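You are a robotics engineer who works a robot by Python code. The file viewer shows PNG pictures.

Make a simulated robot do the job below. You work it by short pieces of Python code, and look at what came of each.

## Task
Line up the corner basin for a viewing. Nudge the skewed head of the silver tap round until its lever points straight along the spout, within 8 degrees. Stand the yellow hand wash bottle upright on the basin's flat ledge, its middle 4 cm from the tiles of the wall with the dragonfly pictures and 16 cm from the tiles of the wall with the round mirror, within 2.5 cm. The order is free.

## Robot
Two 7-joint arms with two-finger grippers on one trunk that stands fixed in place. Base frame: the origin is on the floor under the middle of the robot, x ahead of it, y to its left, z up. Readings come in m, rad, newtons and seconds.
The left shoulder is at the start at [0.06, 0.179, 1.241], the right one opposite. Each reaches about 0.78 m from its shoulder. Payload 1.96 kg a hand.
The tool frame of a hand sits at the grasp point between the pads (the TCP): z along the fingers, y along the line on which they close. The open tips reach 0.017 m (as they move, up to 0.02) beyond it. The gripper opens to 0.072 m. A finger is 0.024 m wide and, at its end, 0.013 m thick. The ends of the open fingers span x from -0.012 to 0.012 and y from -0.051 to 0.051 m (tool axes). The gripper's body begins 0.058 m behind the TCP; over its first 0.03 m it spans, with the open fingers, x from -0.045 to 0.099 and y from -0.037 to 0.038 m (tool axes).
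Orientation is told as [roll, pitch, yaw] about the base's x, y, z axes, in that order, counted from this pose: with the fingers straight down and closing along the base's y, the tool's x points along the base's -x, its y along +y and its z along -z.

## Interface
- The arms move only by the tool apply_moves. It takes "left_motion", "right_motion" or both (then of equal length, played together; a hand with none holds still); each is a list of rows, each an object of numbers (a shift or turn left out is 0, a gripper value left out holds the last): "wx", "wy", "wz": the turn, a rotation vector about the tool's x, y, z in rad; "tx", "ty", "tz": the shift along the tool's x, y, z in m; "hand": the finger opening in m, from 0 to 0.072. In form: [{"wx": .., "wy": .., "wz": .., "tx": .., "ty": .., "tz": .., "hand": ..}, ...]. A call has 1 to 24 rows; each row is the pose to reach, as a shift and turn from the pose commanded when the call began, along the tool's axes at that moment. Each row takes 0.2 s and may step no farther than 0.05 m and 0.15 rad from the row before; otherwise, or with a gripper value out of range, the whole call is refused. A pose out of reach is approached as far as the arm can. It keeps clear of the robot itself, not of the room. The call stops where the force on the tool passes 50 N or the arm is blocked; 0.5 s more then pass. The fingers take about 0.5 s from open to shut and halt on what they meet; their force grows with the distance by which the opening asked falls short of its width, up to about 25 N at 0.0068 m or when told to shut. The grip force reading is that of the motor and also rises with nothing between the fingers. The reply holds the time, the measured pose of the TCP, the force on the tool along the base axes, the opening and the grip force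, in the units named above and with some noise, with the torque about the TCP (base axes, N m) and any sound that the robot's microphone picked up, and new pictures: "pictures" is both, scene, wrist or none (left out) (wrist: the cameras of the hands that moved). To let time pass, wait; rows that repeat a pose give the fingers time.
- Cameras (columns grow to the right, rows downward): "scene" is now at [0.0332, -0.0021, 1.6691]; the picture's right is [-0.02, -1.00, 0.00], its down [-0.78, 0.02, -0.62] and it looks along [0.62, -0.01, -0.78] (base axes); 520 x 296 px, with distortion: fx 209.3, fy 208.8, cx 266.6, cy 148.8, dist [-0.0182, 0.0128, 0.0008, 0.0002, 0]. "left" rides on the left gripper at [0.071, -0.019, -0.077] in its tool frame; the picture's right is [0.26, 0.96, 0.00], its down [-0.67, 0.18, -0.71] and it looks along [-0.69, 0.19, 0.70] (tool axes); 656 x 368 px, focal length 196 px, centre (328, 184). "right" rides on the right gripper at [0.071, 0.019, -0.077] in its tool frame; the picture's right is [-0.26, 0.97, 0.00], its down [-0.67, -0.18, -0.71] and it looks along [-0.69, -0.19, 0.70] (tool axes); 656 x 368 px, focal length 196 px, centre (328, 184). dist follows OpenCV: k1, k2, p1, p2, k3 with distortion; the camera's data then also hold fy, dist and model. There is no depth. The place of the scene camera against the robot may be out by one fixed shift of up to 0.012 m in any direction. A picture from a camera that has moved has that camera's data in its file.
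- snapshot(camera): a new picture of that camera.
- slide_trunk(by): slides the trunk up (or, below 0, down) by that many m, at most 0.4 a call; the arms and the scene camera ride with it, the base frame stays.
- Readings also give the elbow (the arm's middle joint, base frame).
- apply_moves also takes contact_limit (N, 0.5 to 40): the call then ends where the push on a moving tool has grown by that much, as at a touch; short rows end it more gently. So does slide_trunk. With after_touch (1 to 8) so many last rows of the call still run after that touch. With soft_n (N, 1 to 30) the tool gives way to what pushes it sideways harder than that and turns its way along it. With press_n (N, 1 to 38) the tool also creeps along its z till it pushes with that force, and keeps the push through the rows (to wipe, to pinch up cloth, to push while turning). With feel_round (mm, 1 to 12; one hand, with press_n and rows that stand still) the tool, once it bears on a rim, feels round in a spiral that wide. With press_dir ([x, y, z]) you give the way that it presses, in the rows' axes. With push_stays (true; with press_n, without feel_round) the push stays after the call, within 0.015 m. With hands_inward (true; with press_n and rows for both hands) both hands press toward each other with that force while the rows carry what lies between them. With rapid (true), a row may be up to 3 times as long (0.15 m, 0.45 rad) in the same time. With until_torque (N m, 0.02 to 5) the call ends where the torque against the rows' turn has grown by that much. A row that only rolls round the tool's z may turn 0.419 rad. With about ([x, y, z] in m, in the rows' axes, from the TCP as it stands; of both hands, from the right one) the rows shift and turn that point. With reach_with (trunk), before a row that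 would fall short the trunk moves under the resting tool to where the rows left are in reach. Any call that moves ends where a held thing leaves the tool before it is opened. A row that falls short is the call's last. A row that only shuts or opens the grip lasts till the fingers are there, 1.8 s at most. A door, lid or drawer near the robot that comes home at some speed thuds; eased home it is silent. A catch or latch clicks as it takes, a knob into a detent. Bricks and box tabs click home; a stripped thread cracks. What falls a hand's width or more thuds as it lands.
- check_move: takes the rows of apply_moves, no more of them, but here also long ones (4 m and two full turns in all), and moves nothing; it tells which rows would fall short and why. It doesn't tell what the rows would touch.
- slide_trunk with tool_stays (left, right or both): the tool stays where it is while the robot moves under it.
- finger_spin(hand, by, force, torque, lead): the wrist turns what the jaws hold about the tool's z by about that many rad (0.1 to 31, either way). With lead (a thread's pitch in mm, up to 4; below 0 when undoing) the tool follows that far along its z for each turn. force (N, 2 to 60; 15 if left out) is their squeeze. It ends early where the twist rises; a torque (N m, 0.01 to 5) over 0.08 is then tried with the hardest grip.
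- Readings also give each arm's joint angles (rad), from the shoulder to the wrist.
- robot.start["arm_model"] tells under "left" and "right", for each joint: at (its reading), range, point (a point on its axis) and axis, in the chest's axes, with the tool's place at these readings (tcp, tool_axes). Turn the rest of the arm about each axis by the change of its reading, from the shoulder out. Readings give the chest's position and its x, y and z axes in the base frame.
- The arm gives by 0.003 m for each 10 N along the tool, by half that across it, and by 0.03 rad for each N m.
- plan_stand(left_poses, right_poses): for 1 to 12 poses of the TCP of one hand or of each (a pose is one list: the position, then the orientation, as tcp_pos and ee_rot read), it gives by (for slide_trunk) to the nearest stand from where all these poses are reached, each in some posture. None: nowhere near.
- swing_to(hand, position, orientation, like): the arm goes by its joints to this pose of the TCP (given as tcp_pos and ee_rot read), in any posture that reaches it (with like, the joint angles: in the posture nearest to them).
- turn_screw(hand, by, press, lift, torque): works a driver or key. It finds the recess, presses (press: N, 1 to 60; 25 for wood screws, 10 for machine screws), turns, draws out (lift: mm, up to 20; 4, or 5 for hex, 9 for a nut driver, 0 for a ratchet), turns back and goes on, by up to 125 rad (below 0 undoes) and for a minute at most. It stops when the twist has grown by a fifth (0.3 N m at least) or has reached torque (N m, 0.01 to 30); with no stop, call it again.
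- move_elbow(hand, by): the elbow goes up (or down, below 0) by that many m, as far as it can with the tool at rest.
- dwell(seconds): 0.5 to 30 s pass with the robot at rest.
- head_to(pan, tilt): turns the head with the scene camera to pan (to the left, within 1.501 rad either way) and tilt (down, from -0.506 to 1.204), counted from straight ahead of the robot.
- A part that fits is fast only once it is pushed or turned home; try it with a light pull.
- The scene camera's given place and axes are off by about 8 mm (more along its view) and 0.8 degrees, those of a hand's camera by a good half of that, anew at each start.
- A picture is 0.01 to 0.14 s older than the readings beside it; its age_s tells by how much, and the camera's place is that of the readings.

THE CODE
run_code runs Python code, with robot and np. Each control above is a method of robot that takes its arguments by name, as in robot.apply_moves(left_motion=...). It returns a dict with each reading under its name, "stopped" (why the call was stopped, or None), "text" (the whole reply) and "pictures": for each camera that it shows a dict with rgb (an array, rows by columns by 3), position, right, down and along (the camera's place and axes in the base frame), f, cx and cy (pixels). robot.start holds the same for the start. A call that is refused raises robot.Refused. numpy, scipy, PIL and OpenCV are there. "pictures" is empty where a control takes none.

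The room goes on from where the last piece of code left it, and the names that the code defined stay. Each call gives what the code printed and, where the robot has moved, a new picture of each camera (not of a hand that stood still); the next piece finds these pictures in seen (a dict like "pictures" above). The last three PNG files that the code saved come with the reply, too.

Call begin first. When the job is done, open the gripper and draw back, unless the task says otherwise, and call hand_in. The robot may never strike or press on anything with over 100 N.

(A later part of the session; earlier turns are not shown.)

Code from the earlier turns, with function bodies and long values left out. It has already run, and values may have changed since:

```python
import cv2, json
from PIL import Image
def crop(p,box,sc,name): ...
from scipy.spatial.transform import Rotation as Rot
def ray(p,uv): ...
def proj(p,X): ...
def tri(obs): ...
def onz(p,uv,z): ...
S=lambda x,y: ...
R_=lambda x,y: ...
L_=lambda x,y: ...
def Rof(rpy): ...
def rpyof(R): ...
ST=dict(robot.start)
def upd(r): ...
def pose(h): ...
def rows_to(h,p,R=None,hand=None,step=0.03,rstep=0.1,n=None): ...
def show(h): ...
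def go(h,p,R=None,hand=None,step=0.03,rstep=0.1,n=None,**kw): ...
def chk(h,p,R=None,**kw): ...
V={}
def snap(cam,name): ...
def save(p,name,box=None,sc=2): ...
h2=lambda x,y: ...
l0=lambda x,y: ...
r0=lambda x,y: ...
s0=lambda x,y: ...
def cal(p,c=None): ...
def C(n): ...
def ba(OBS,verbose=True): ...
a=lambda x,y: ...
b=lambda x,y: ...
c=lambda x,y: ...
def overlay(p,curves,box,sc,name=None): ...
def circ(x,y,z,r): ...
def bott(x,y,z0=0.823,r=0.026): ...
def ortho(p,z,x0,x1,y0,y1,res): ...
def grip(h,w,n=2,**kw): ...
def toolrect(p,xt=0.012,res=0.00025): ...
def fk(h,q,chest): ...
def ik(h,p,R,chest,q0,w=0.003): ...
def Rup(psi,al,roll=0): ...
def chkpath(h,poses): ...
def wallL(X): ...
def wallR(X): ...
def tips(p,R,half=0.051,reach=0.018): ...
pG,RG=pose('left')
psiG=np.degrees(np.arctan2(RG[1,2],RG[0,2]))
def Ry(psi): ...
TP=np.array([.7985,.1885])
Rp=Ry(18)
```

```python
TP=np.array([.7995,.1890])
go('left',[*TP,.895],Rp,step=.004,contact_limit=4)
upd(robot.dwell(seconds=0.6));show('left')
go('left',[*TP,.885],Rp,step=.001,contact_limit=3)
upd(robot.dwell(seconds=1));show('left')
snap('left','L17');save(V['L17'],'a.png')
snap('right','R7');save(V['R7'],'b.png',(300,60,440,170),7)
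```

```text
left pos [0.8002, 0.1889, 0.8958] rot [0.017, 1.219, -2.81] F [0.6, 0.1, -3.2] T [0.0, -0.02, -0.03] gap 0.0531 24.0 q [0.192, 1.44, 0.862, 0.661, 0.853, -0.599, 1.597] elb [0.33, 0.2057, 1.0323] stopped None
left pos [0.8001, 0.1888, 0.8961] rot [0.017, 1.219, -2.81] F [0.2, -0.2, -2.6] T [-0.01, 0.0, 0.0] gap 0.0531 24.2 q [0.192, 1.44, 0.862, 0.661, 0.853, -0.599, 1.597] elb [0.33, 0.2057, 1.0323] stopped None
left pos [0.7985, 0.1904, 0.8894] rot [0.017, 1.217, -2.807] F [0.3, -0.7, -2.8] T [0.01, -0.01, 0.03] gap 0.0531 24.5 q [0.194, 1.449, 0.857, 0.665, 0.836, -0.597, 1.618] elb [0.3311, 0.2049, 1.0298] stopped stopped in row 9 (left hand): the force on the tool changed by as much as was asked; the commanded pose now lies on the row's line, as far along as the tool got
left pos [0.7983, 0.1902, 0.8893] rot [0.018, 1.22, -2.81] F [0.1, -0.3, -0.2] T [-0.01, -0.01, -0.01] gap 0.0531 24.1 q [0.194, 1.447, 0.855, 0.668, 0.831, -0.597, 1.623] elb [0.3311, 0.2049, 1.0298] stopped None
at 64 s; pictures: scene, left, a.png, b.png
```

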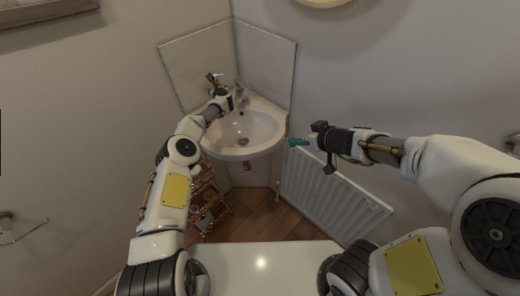

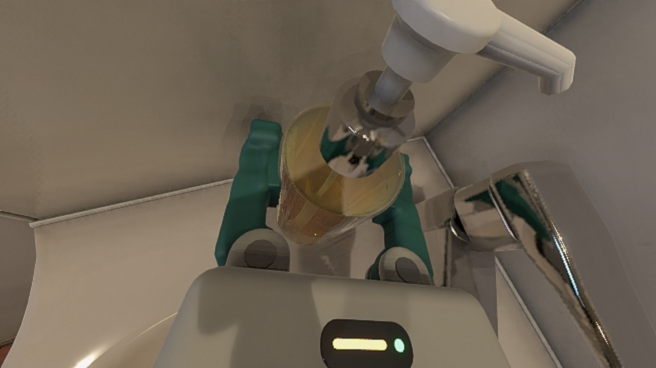

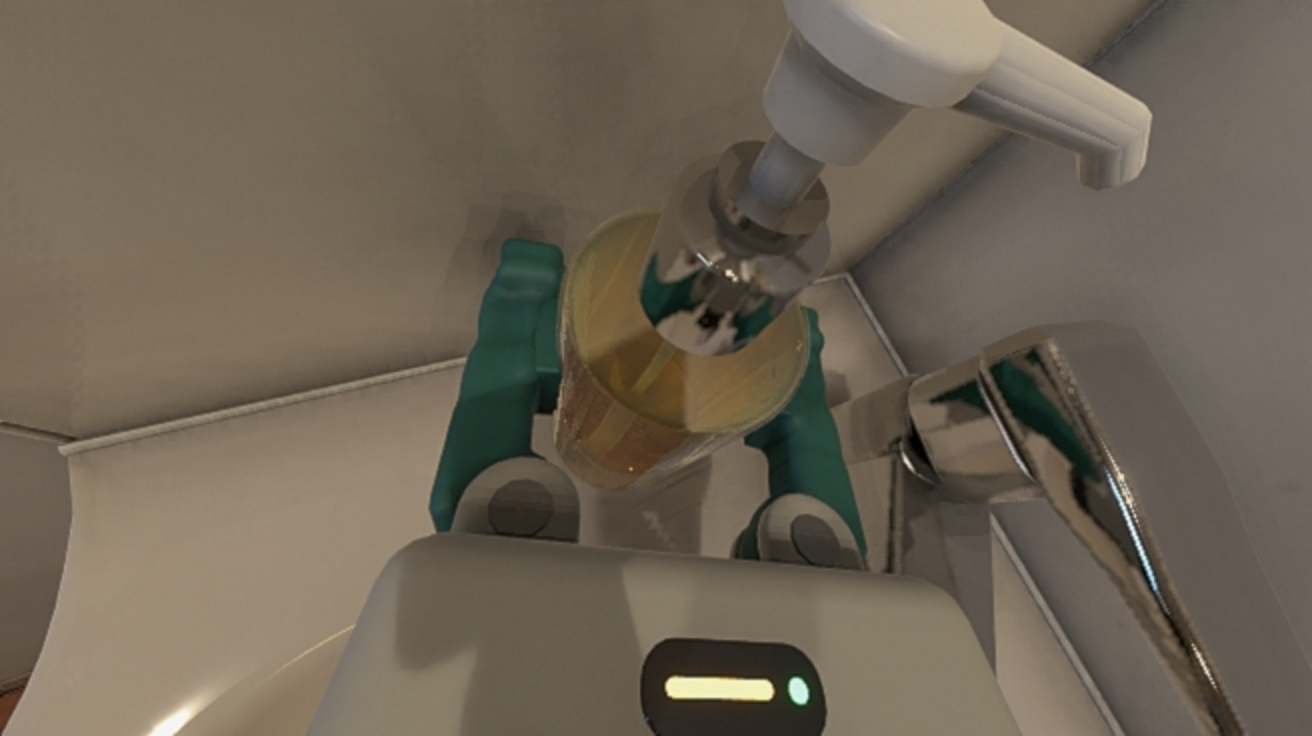

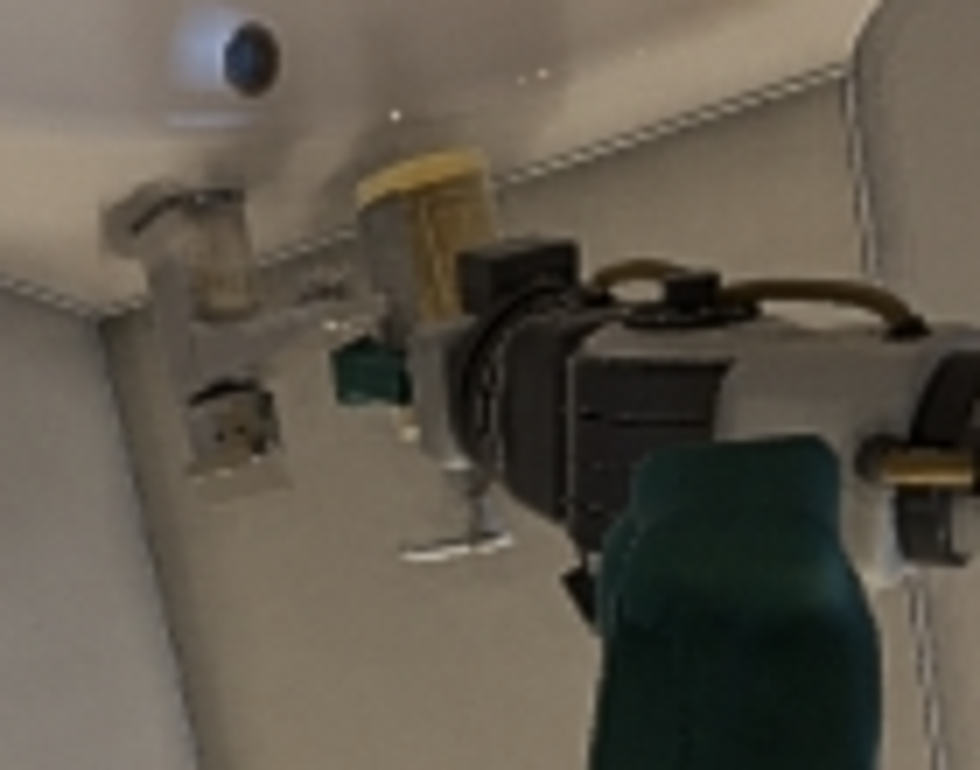

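```python
for w in(0.051,0.056,0.060,0.0645): grip('left',w)
snap('left','L18')
p,R=pose('left')
go('left',p-0.045*R[:,2],R,step=.006,contact_limit=3)
snap('left','L19')
Image.fromarray(np.hstack([V[k]['rgb'][0:300,180:600] for k in('L18','L19')])).resize((1680,600),Image.BICUBIC).save('a.png')
```

```text
left pos [0.7987, 0.1902, 0.8894] rot [0.008, 1.213, -2.821] F [0.0, -0.1, 0.3] T [0.02, -0.02, -0.02] gap 0.0531 6.3 q [0.187, 1.454, 0.86, 0.649, 0.855, -0.595, 1.59] elb [0.3326, 0.2055, 1.0312] stopped None
left pos [0.7983, 0.1901, 0.8892] rot [0.004, 1.211, -2.823] F [-0.4, -0.2, -0.6] T [-0.01, -0.01, 0.01] gap 0.0561 0.1 q [0.19, 1.45, 0.86, 0.658, 0.853, -0.597, 1.593] elb [0.3333, 0.204, 1.033] stopped None
left pos [0.798, 0.1902, 0.889] rot [0.008, 1.213, -2.817] F [0.5, -1.0, -0.7] T [0.0, 0.02, -0.01] gap 0.06 0.1 q [0.192, 1.449, 0.857, 0.663, 0.845, -0.599, 1.606] elb [0.3276, 0.2051, 1.0307] stopped None
left pos [0.7988, 0.1887, 0.8883] rot [0.008, 1.212, -2.821] F [-0.1, 0.0, -0.1] T [-0.01, 0.0, 0.01] gap 0.0648 0.0 q [0.188, 1.452, 0.859, 0.654, 0.85, -0.595, 1.597] elb [0.3311, 0.2021, 1.0321] stopped None
left pos [0.7577, 0.1759, 0.9042] rot [0.009, 1.212, -2.82] F [-0.5, -0.1, 0.0] T [0.0, 0.01, 0.03] gap 0.0648 0.1 q [0.333, 1.26, 0.864, 1.098, 0.731, -0.757, 1.822] elb [0.3201, 0.2404, 1.0822] stopped None
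at 69 s; pictures: scene, left, a.png
```

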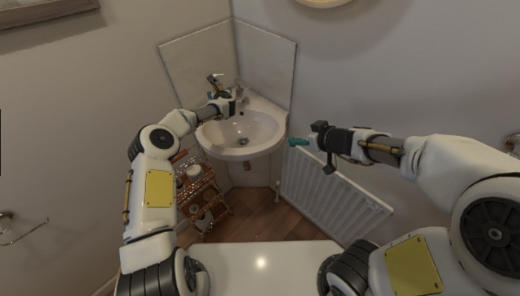

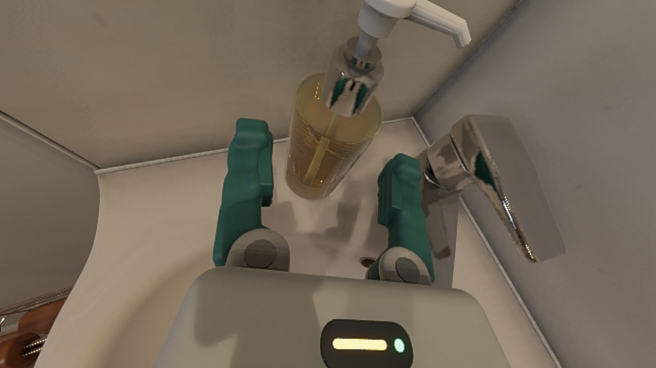

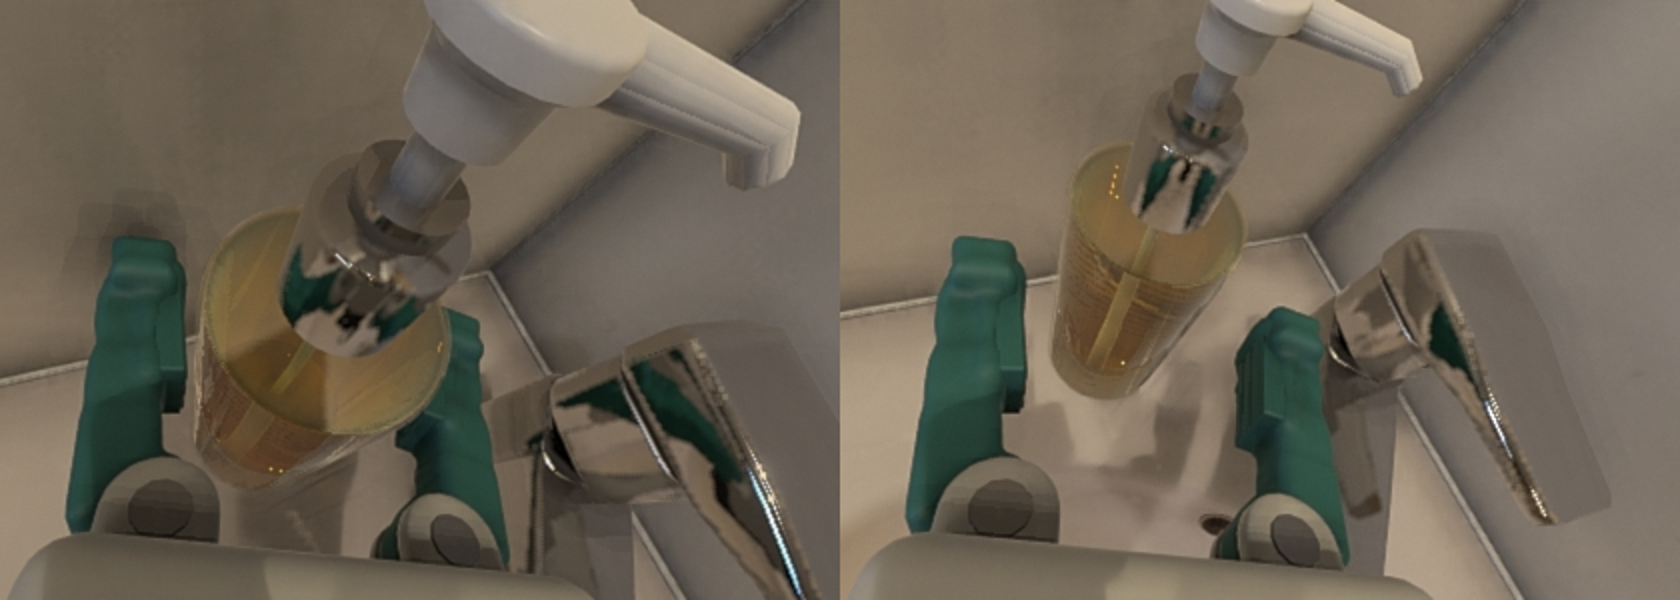

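```python
go('left',[.71,.165,.955],None,step=.012)
Rn=Rup(0,30)
go('left',[.70,.10,.985],Rn,step=.02)
grip('left',0.072)
snap('left','L20');save(V['L20'],'a.png')
grip('left',0.0)
go('left',[.74,.012,.965],Rn,step=.02)
go('left',[.772,.012,.925],Rn,step=.008,contact_limit=3)
upd(robot.dwell(seconds=0.5));show('left')
snap('left','L21');save(V['L21'],'b.png')
```

```text
left pos [0.7096, 0.1672, 0.9561] rot [0.009, 1.212, -2.82] F [0.3, -0.4, -0.3] T [-0.04, -0.02, -0.02] gap 0.0648 0.0 q [0.463, 1.037, 0.935, 1.44, 0.784, -0.867, 1.88] elb [0.2885, 0.2621, 1.1397] stopped None
left pos [0.7005, 0.0963, 0.9841] rot [-0.004, 1.054, -3.139] F [0.2, -0.9, -0.3] T [-0.01, 0.02, 0.02] gap 0.0648 0.1 q [0.468, 0.948, 1.014, 1.429, 1.15, -0.607, 1.447] elb [0.2806, 0.2542, 1.1624] stopped None
left pos [0.7006, 0.0963, 0.984] rot [-0.004, 1.052, -3.137] F [1.0, -0.2, 0.2] T [-0.01, 0.0, -0.03] gap 0.0723 0.1 q [0.466, 0.949, 1.014, 1.428, 1.152, -0.607, 1.443] elb [0.2804, 0.254, 1.1639] stopped None
left pos [0.7009, 0.0961, 0.9839] rot [-0.004, 1.05, -3.139] F [0.3, 0.0, -0.8] T [0.0, -0.03, 0.01] gap 0.0001 24.1 q [0.464, 0.949, 1.012, 1.424, 1.159, -0.607, 1.436] elb [0.2807, 0.255, 1.1623] stopped None
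left pos [0.7406, 0.0115, 0.9649] rot [-0.002, 1.047, 3.135] F [0.4, 0.4, -0.7] T [-0.04, 0.0, 0.0] gap 0.0001 24.3 q [0.14, 1.157, 0.974, 1.025, 1.223, -0.681, 1.281] elb [0.318, 0.1856, 1.1107] stopped None
left pos [0.7723, 0.0133, 0.9269] rot [-0.005, 1.05, 3.134] F [0.5, 0.0, -0.4] T [0.0, 0.02, -0.02] gap 0.0001 24.1 q [0.019, 1.344, 0.962, 0.71, 1.267, -0.609, 1.122] elb [0.3292, 0.1556, 1.0628] stopped None
left pos [0.7723, 0.0132, 0.9268] rot [-0.005, 1.05, 3.134] F [-0.4, -0.6, 0.0] T [-0.01, -0.07, 0.02] gap 0.0001 24.3 q [0.019, 1.344, 0.962, 0.71, 1.267, -0.609, 1.124] elb [0.3292, 0.1556, 1.0628] stopped None
at 80 s; pictures: scene, left, a.png, b.png
```

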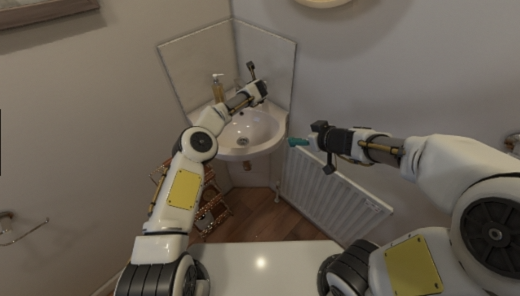

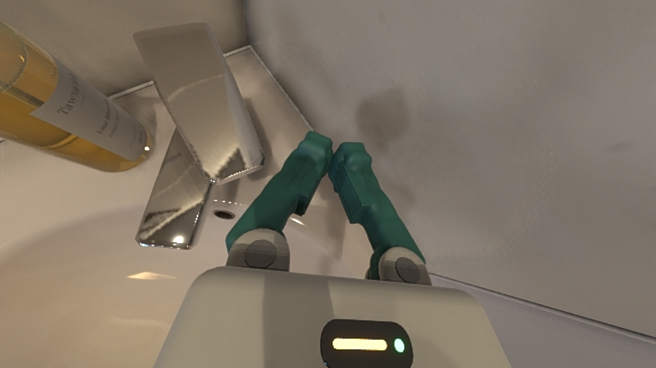

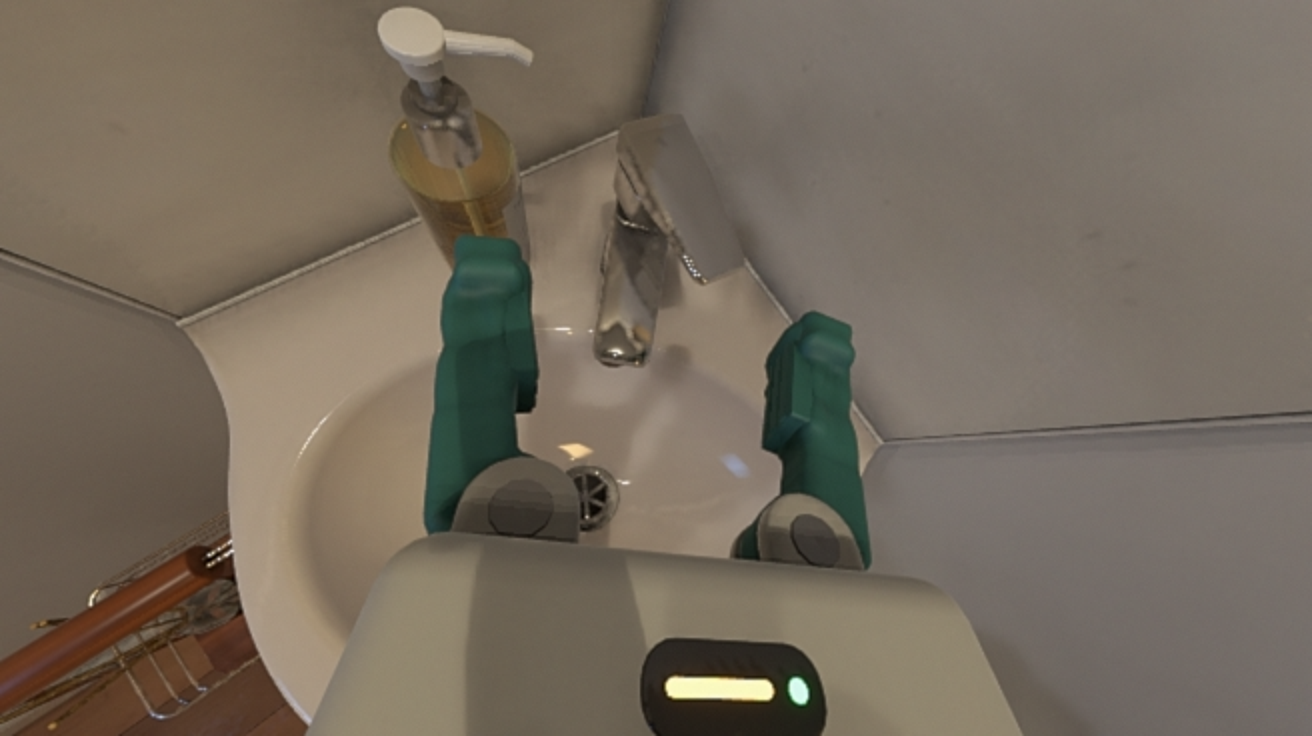

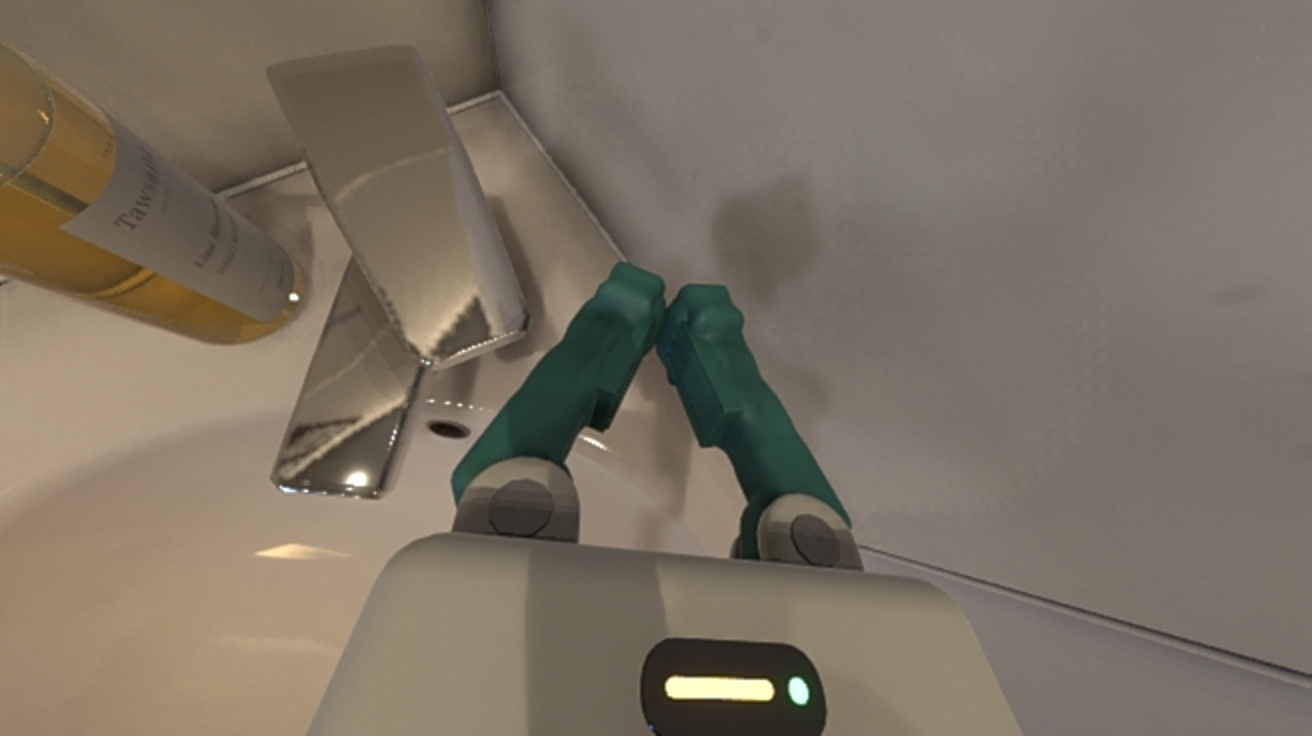

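```python
print('tipR',tri([(C('L21'),h2(527,322)),(C('L20'),h2(745,262)),(C('L7'),h2(722,447)),(C('L16'),h2(1182,692))]))
print('tipL',tri([(C('L21'),h2(428,362)),(C('L20'),h2(704,283)),(C('L7'),h2(682,472)),(C('L16'),h2(1118,730))]))
def top(k,z=.926,name=None):
    im,f=ortho(C(k),z,.72,.86,.03,.15,.0002)
    im=np.clip(im*1.35,0,255).astype(np.uint8)
    for x in np.arange(.72,.861,.02): cv2.line(im,f(x,.02),f(x,.15),(0,160,0),1)
    for y in np.arange(.04,.15,.02): cv2.line(im,f(.7,y),f(.87,y),(0,160,0),1)
    return im
go('left',[.773,.027,.925],Rn,step=.004,contact_limit=3)
go('left',[.767,.043,.925],Rn,step=.002,contact_limit=8)
upd(robot.dwell(seconds=0.6));show('left')
snap('left','L22')
Image.fromarray(np.hstack([top('L21'),top('L22')])).save('a.png')
```

```text
tipR (array([0.7746, 0.0488, 0.9225]), array([0.0008, 0.0009, 0.0007, 0.0019]))
tipL (array([0.7602, 0.0682, 0.9221]), array([0.0005, 0.0006, 0.0013, 0.0011]))
left pos [0.7718, 0.0273, 0.9244] rot [0.013, 1.048, -3.126] F [0.1, -0.5, -0.2] T [0.01, 0.0, -0.02] gap 0.0001 24.0 q [0.058, 1.332, 0.956, 0.75, 1.257, -0.597, 1.148] elb [0.3268, 0.1643, 1.0679] stopped None
left pos [0.7677, 0.0382, 0.9247] rot [0.004, 1.043, -3.139] F [-2.6, -3.0, 0.4] T [0.01, 0.02, 0.05] gap 0.0001 24.2 q [0.112, 1.295, 0.949, 0.843, 1.236, -0.592, 1.19] elb [0.329, 0.1842, 1.0758] stopped stopped in row 9 (left hand): the force on the tool changed by as much as was asked; the commanded pose now lies on the row's line, as far along as the tool got
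left pos [0.7682, 0.0361, 0.9242] rot [0.006, 1.043, -3.137] F [-2.5, -3.6, 0.0] T [0.01, 0.02, 0.06] gap 0.0001 23.8 q [0.106, 1.3, 0.951, 0.827, 1.244, -0.59, 1.176] elb [0.3279, 0.1776, 1.0751] stopped None
at 85 s; pictures: scene, left, a.png
```

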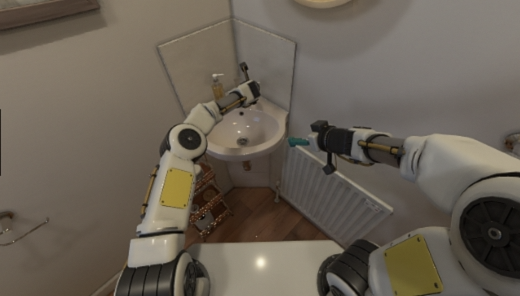

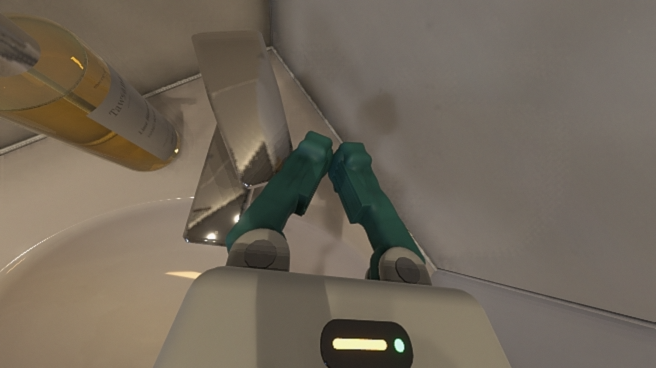

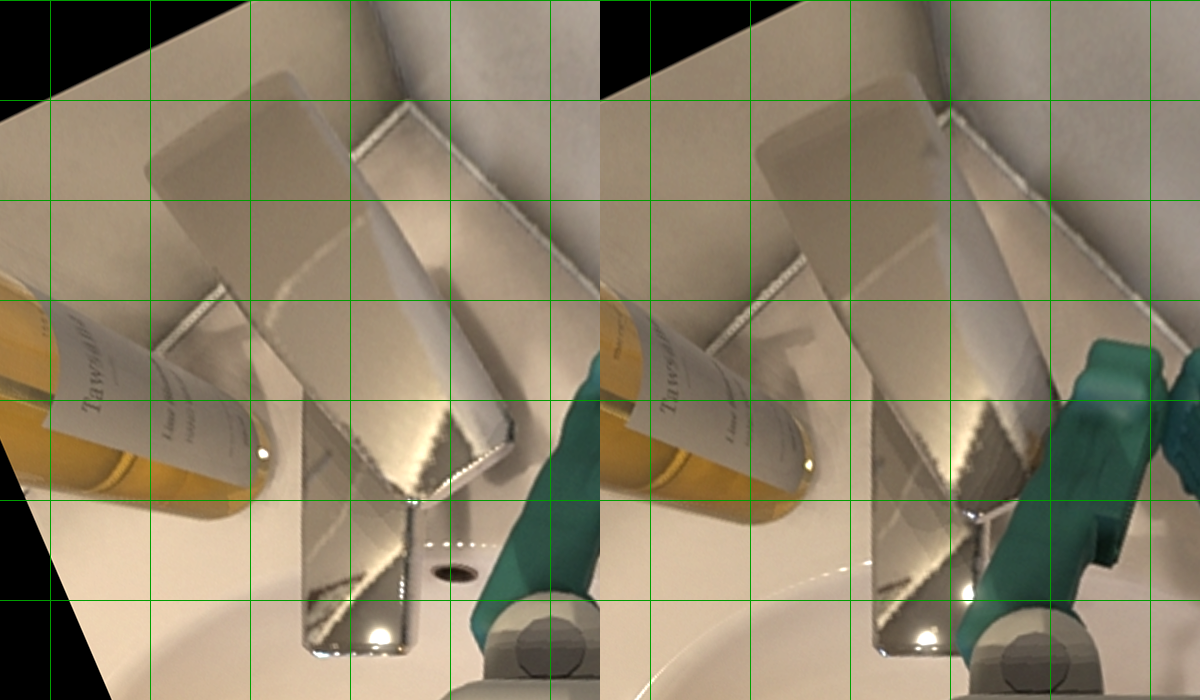

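```python
go('left',[.761,.048,.924],Rn,step=.0015,contact_limit=10)
go('left',[.757,.057,.924],Rn,step=.0015,contact_limit=10)
upd(robot.dwell(seconds=0.6));show('left')
snap('left','L23')
Image.fromarray(np.hstack([top('L22'),top('L23')])).save('a.png')
```

```text
left pos [0.7597, 0.0484, 0.9246] rot [-0.011, 1.052, 3.13] F [-2.4, -3.3, 1.0] T [0.01, 0.03, 0.04] gap 0.0001 23.6 q [0.164, 1.255, 0.934, 0.941, 1.183, -0.579, 1.265] elb [0.3265, 0.1935, 1.0838] stopped None
left pos [0.7576, 0.0587, 0.9254] rot [0.0, 1.043, -3.141] F [-3.9, -3.5, 0.9] T [0.01, 0.02, 0.06] gap 0.0001 24.4 q [0.197, 1.237, 0.934, 0.983, 1.182, -0.578, 1.281] elb [0.3225, 0.2043, 1.0901] stopped None
left pos [0.7576, 0.0587, 0.9254] rot [0.0, 1.043, -3.141] F [-2.6, -2.8, 1.2] T [0.02, 0.0, 0.03] gap 0.0001 24.3 q [0.195, 1.237, 0.934, 0.981, 1.182, -0.578, 1.281] elb [0.3225, 0.2043, 1.0901] stopped None
at 89 s; pictures: scene, left, a.png
```

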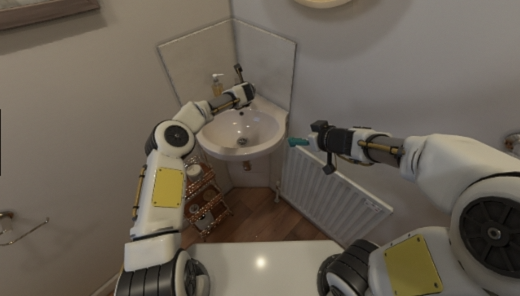

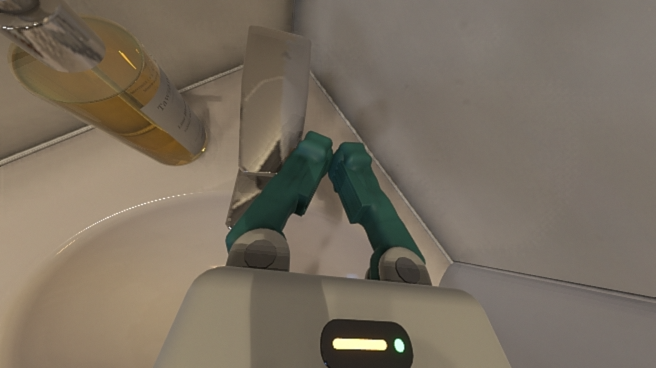

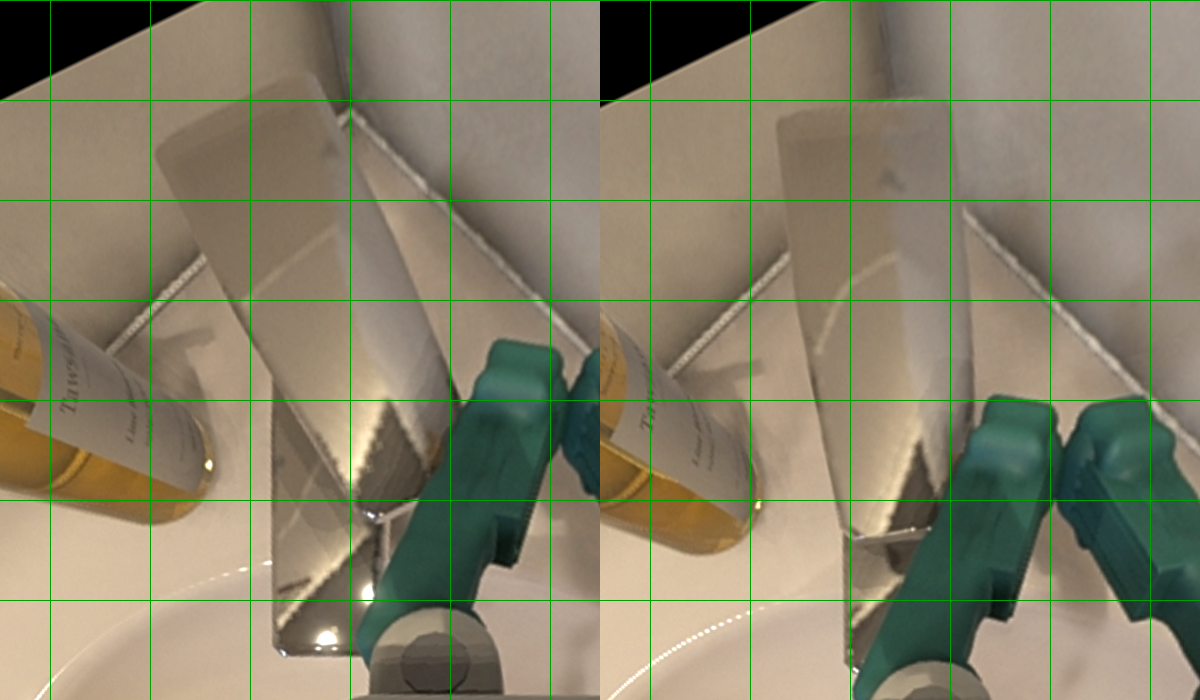

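```python
def shift(h,d,n,**kw):
    p,R=pose(h);return go(h,p+np.array(d),R,n=n,**kw)
shift('left',[-.0008,.0062,0],6,contact_limit=10)
upd(robot.dwell(seconds=0.6));show('left')
snap('left','L24')
shift('left',[0,-.02,0],4)
upd(robot.dwell(seconds=0.6));show('left')
snap('left','L25')
Image.fromarray(np.hstack([top('L24'),top('L25')])).save('a.png')
```

```text
left pos [0.759, 0.0638, 0.9243] rot [-0.002, 1.044, 3.139] F [-1.3, -1.8, 1.1] T [0.03, -0.02, 0.06] gap 0.0001 24.0 q [0.211, 1.234, 0.932, 0.995, 1.178, -0.569, 1.283] elb [0.321, 0.2072, 1.0925] stopped None
left pos [0.759, 0.064, 0.9243] rot [-0.002, 1.044, 3.139] F [-1.8, -1.6, 2.2] T [0.03, 0.01, 0.03] gap 0.0001 23.9 q [0.211, 1.234, 0.932, 0.993, 1.178, -0.569, 1.283] elb [0.321, 0.2072, 1.0925] stopped None
left pos [0.7593, 0.0453, 0.9245] rot [-0.001, 1.044, -3.141] F [0.4, -0.7, -0.3] T [0.03, -0.01, -0.01] gap 0.0001 24.8 q [0.162, 1.25, 0.935, 0.953, 1.187, -0.593, 1.276] elb [0.3248, 0.1941, 1.0847] stopped None
left pos [0.7592, 0.0452, 0.9244] rot [0.0, 1.044, 3.141] F [-0.5, -0.1, 0.1] T [-0.01, 0.0, 0.05] gap 0.0001 24.6 q [0.162, 1.25, 0.935, 0.953, 1.185, -0.592, 1.276] elb [0.3248, 0.1941, 1.0847] stopped None
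at 93 s; pictures: scene, left, a.png
```

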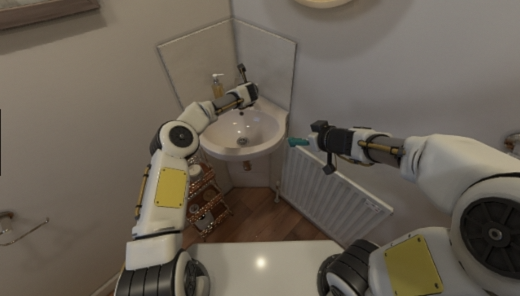

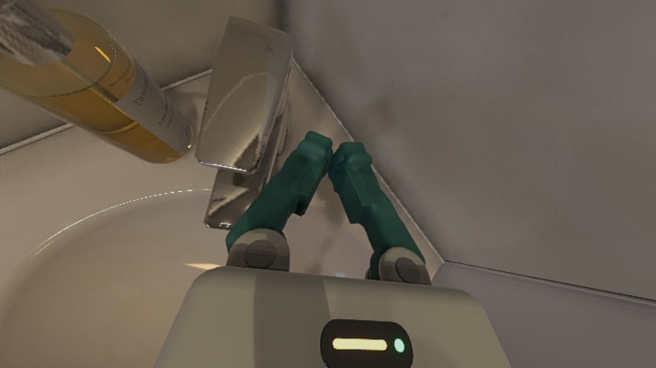

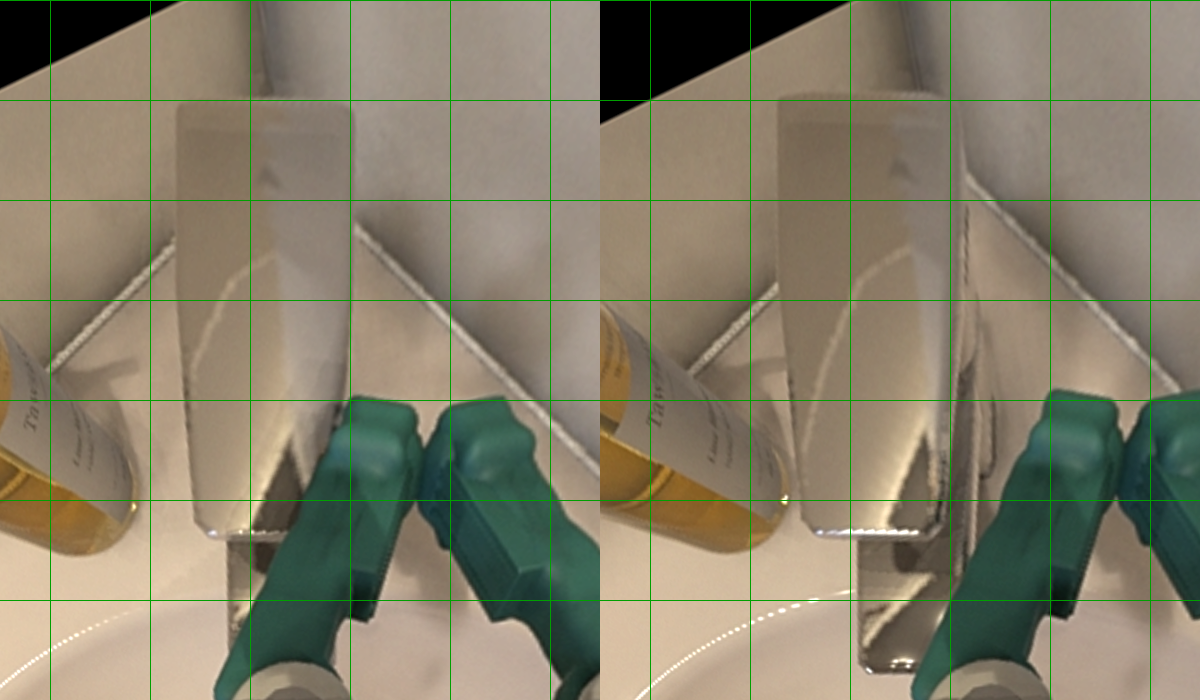

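```python
go('left',[.735,.035,.975],Rn,step=.012)
go('left',[.70,.077,.99],Rn,step=.015)
grip('left',0.072)
upd(robot.dwell(seconds=0.5))
snap('left','L26');save(V['L26'],'a.png')
Image.fromarray(np.hstack([top('L26',.926),top('L26',.889)])).save('b.png')
go('left',[.69,.19,1.0],Rup(10,30),step=.02)
upd(robot.dwell(seconds=0.5))
snap('left','L27');save(V['L27'],'c.png')
```

```text
left pos [0.7344, 0.0344, 0.9744] rot [0.0, 1.044, 3.141] F [0.3, -0.3, -0.2] T [0.01, -0.01, -0.01] gap 0.0001 23.8 q [0.218, 1.103, 0.983, 1.115, 1.237, -0.67, 1.292] elb [0.3097, 0.205, 1.128] stopped None
left pos [0.6994, 0.079, 0.9911] rot [0.0, 1.044, 3.141] F [-0.3, 0.3, -0.2] T [-0.01, 0.0, 0.0] gap 0.0001 23.7 q [0.424, 0.942, 1.016, 1.407, 1.201, -0.634, 1.414] elb [0.2807, 0.2459, 1.1653] stopped None
left pos [0.6994, 0.0788, 0.9914] rot [-0.002, 1.047, -3.139] F [1.0, 0.1, 0.3] T [0.0, -0.01, -0.03] gap 0.0721 0.0 q [0.424, 0.941, 1.014, 1.408, 1.192, -0.634, 1.424] elb [0.2807, 0.2459, 1.1653] stopped None
left pos [0.6895, 0.1902, 0.9986] rot [0.005, 1.048, -2.966] F [0.3, -0.5, -0.3] T [-0.04, 0.04, -0.01] gap 0.0721 0.0 q [0.634, 0.852, 0.997, 1.508, 1.208, -0.606, 1.485] elb [0.2496, 0.2822, 1.1828] stopped None
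at 100 s; pictures: scene, left, a.png, b.png, c.png
```

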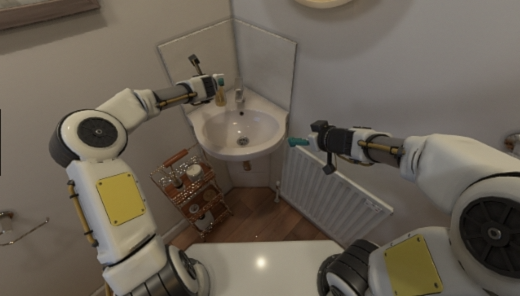

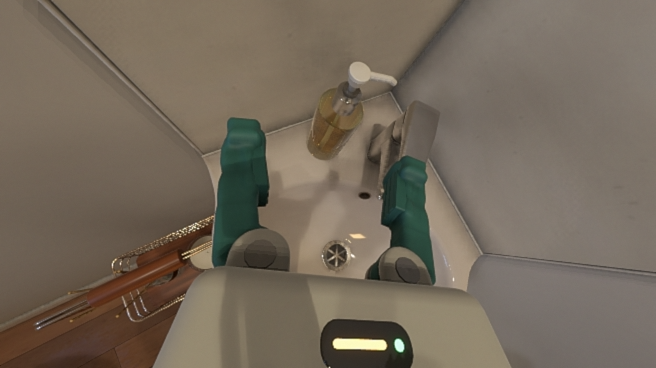

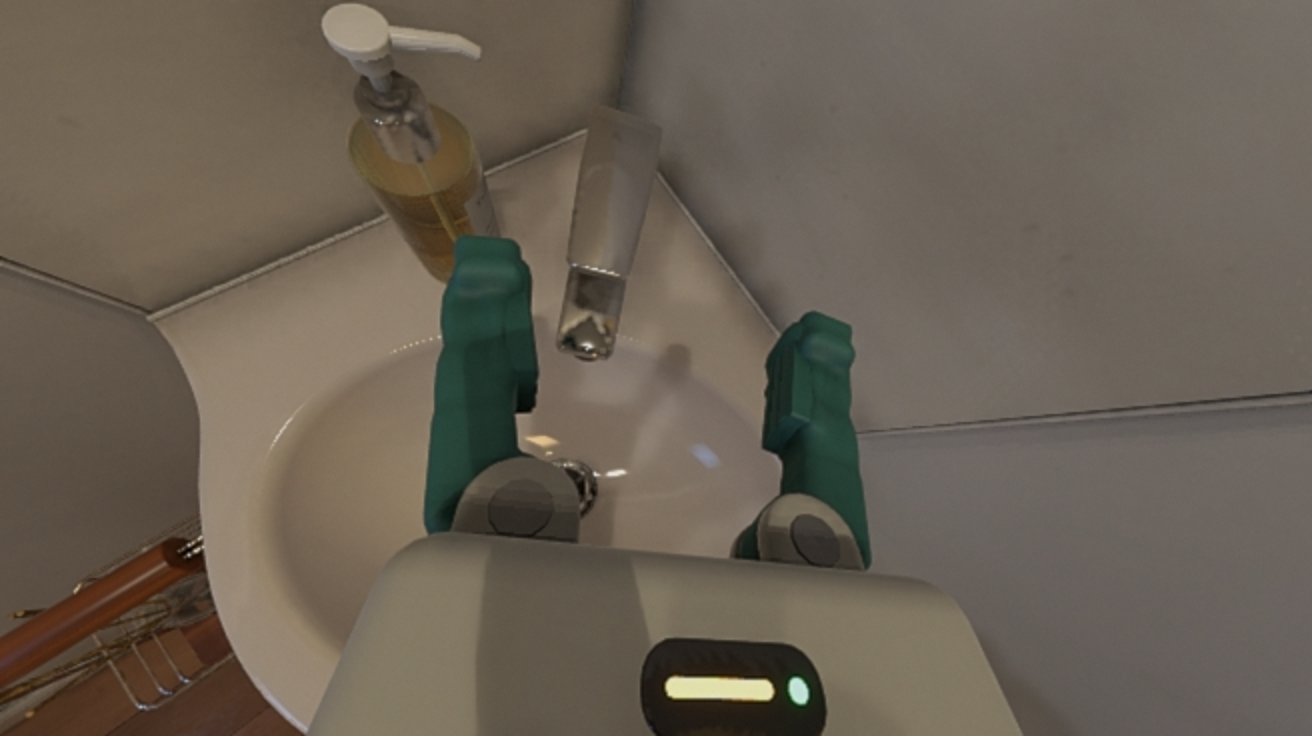

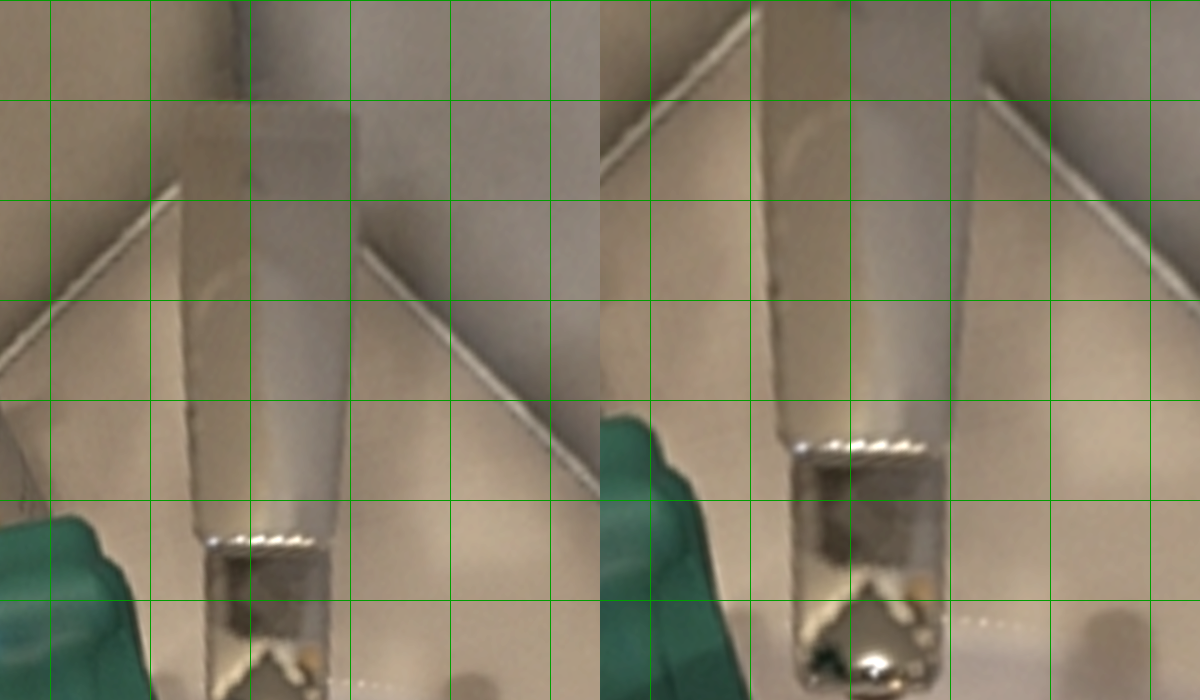

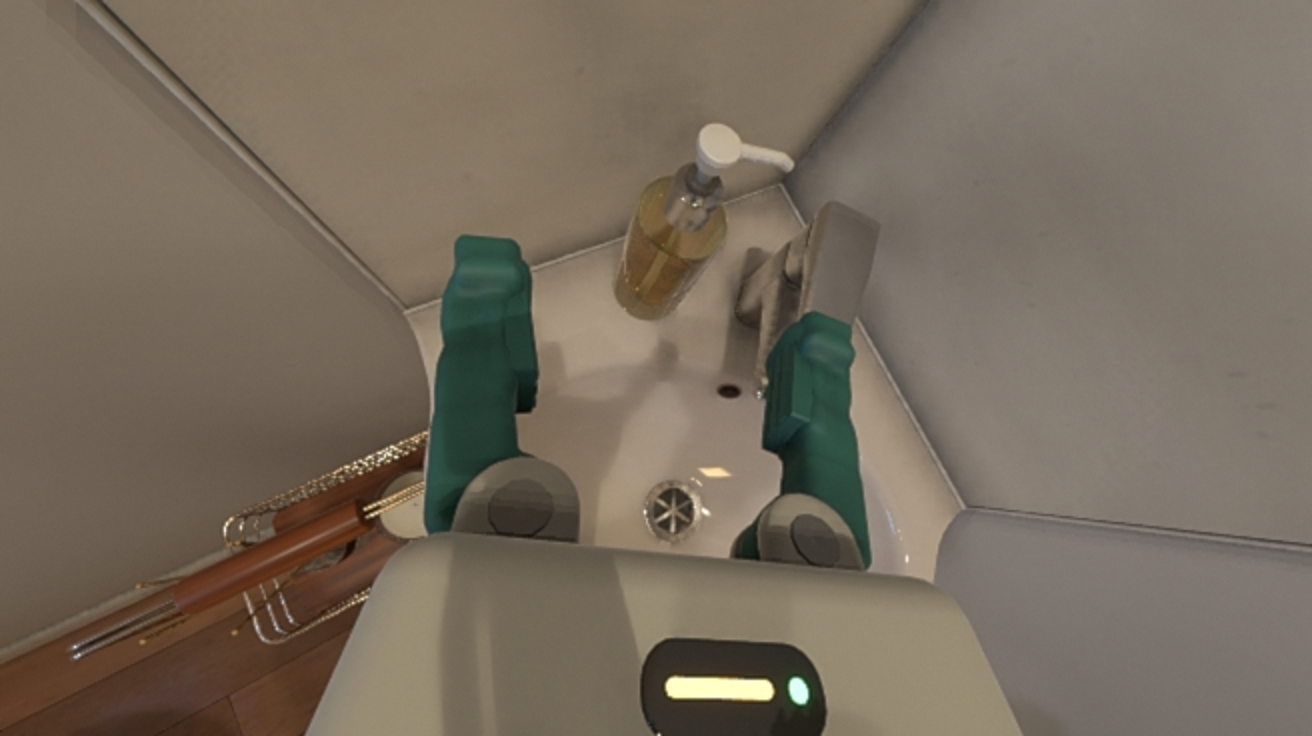

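```python
X,e=tri([(C('L26'),h2(355,29)),(C('L27'),h2(718,144)),(C('L20'),h2(410,33))]);print(X,e,'from dragonfly wall',wallL(X),'from mirror wall',wallR(X))
overlay(C('L27'),bott(X[0],X[1],z0=.822),(250,30,450,200),5,'a.png')
go('left',[.55,.19,1.03],Rup(0,20),step=.02)
go('right',[0.41,-0.17,1.0],Rof([0,-0.7,0.3]))
upd(robot.dwell(seconds=2));print(ST['text'])
snap('scene','S9');save(V['S9'],'b.png',(140,40,320,250),5)
snap('left','L28');save(V['L28'],'c.png')
```

```text
[0.7982 0.19   0.9658] [0.0003 0.0001 0.0004] from dragonfly wall 0.04296729406366963 from mirror wall 0.16182326784592585
left pos [0.551, 0.1889, 1.0285] rot [0.005, 1.223, -3.133] F [0.8, -0.1, 0.1] T [0.01, 0.01, -0.04] gap 0.0721 0.1 q [1.339, 0.599, 1.484, 2.227, 0.572, -0.567, 2.105] elb [0.1308, 0.3238, 1.2414] stopped None
right pos [0.409, -0.1703, 1.0004] rot [-0.001, -0.701, 0.302] F [-0.1, -0.1, -0.2] T [0.01, -0.04, 0.02] gap 0.0723 0.1 q [-0.12, -0.304, -0.216, 2.454, 0.546, 0.38, -0.855] elb [0.012, -0.1922, 1.2872] stopped None
time_s: 105.7
left_tcp_pos: [0.5509, 0.1885, 1.0288]
left_ee_rot: [0.007, 1.222, -3.13]
left_contact_force: [-0.4, 0.3, -0.6]
left_mean force: [0.17, -0.12, -0.01]
left_ft_torque: [0.02, 0.01, -0.04]
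left_finger_gap: 0.0721
left_finger_force: 0.0
left_joint angles: [1.337, 0.597, 1.485, 2.227, 0.574, -0.567, 2.105]
left_elbow: [0.1293, 0.3199, 1.2444]
right_tcp_pos: [0.409, -0.1702, 1.0003]
right_ee_rot: [-0.001, -0.701, 0.302]
right_contact_force: [0.3, 0.2, 0.2]
right_mean force: [0.06, -0.01, 0.21]
right_ft_torque: [0.03, 0.04, -0.04]
right_finger_gap: 0.0723
right_finger_force: 0.1
right_joint angles: [-0.122, -0.304, -0.216, 2.452, 0.548, 0.38, -0.857]
right_elbow: [0.012, -0.1922, 1.2872]
trunk travel left (down, up): [-0.566, 0.424]
chest position: [0.0011, 0.0012, 1.0204]
chest axes: [[1.0, 0.0, -0.001], [0.0, 1.0, -0.0003], [0.001, 0.0003, 1.0]]
head pan, tilt: [-0.024, 0.897]
at 106 s; pictures: scene, right, left, a.png, b.png, c.png
```

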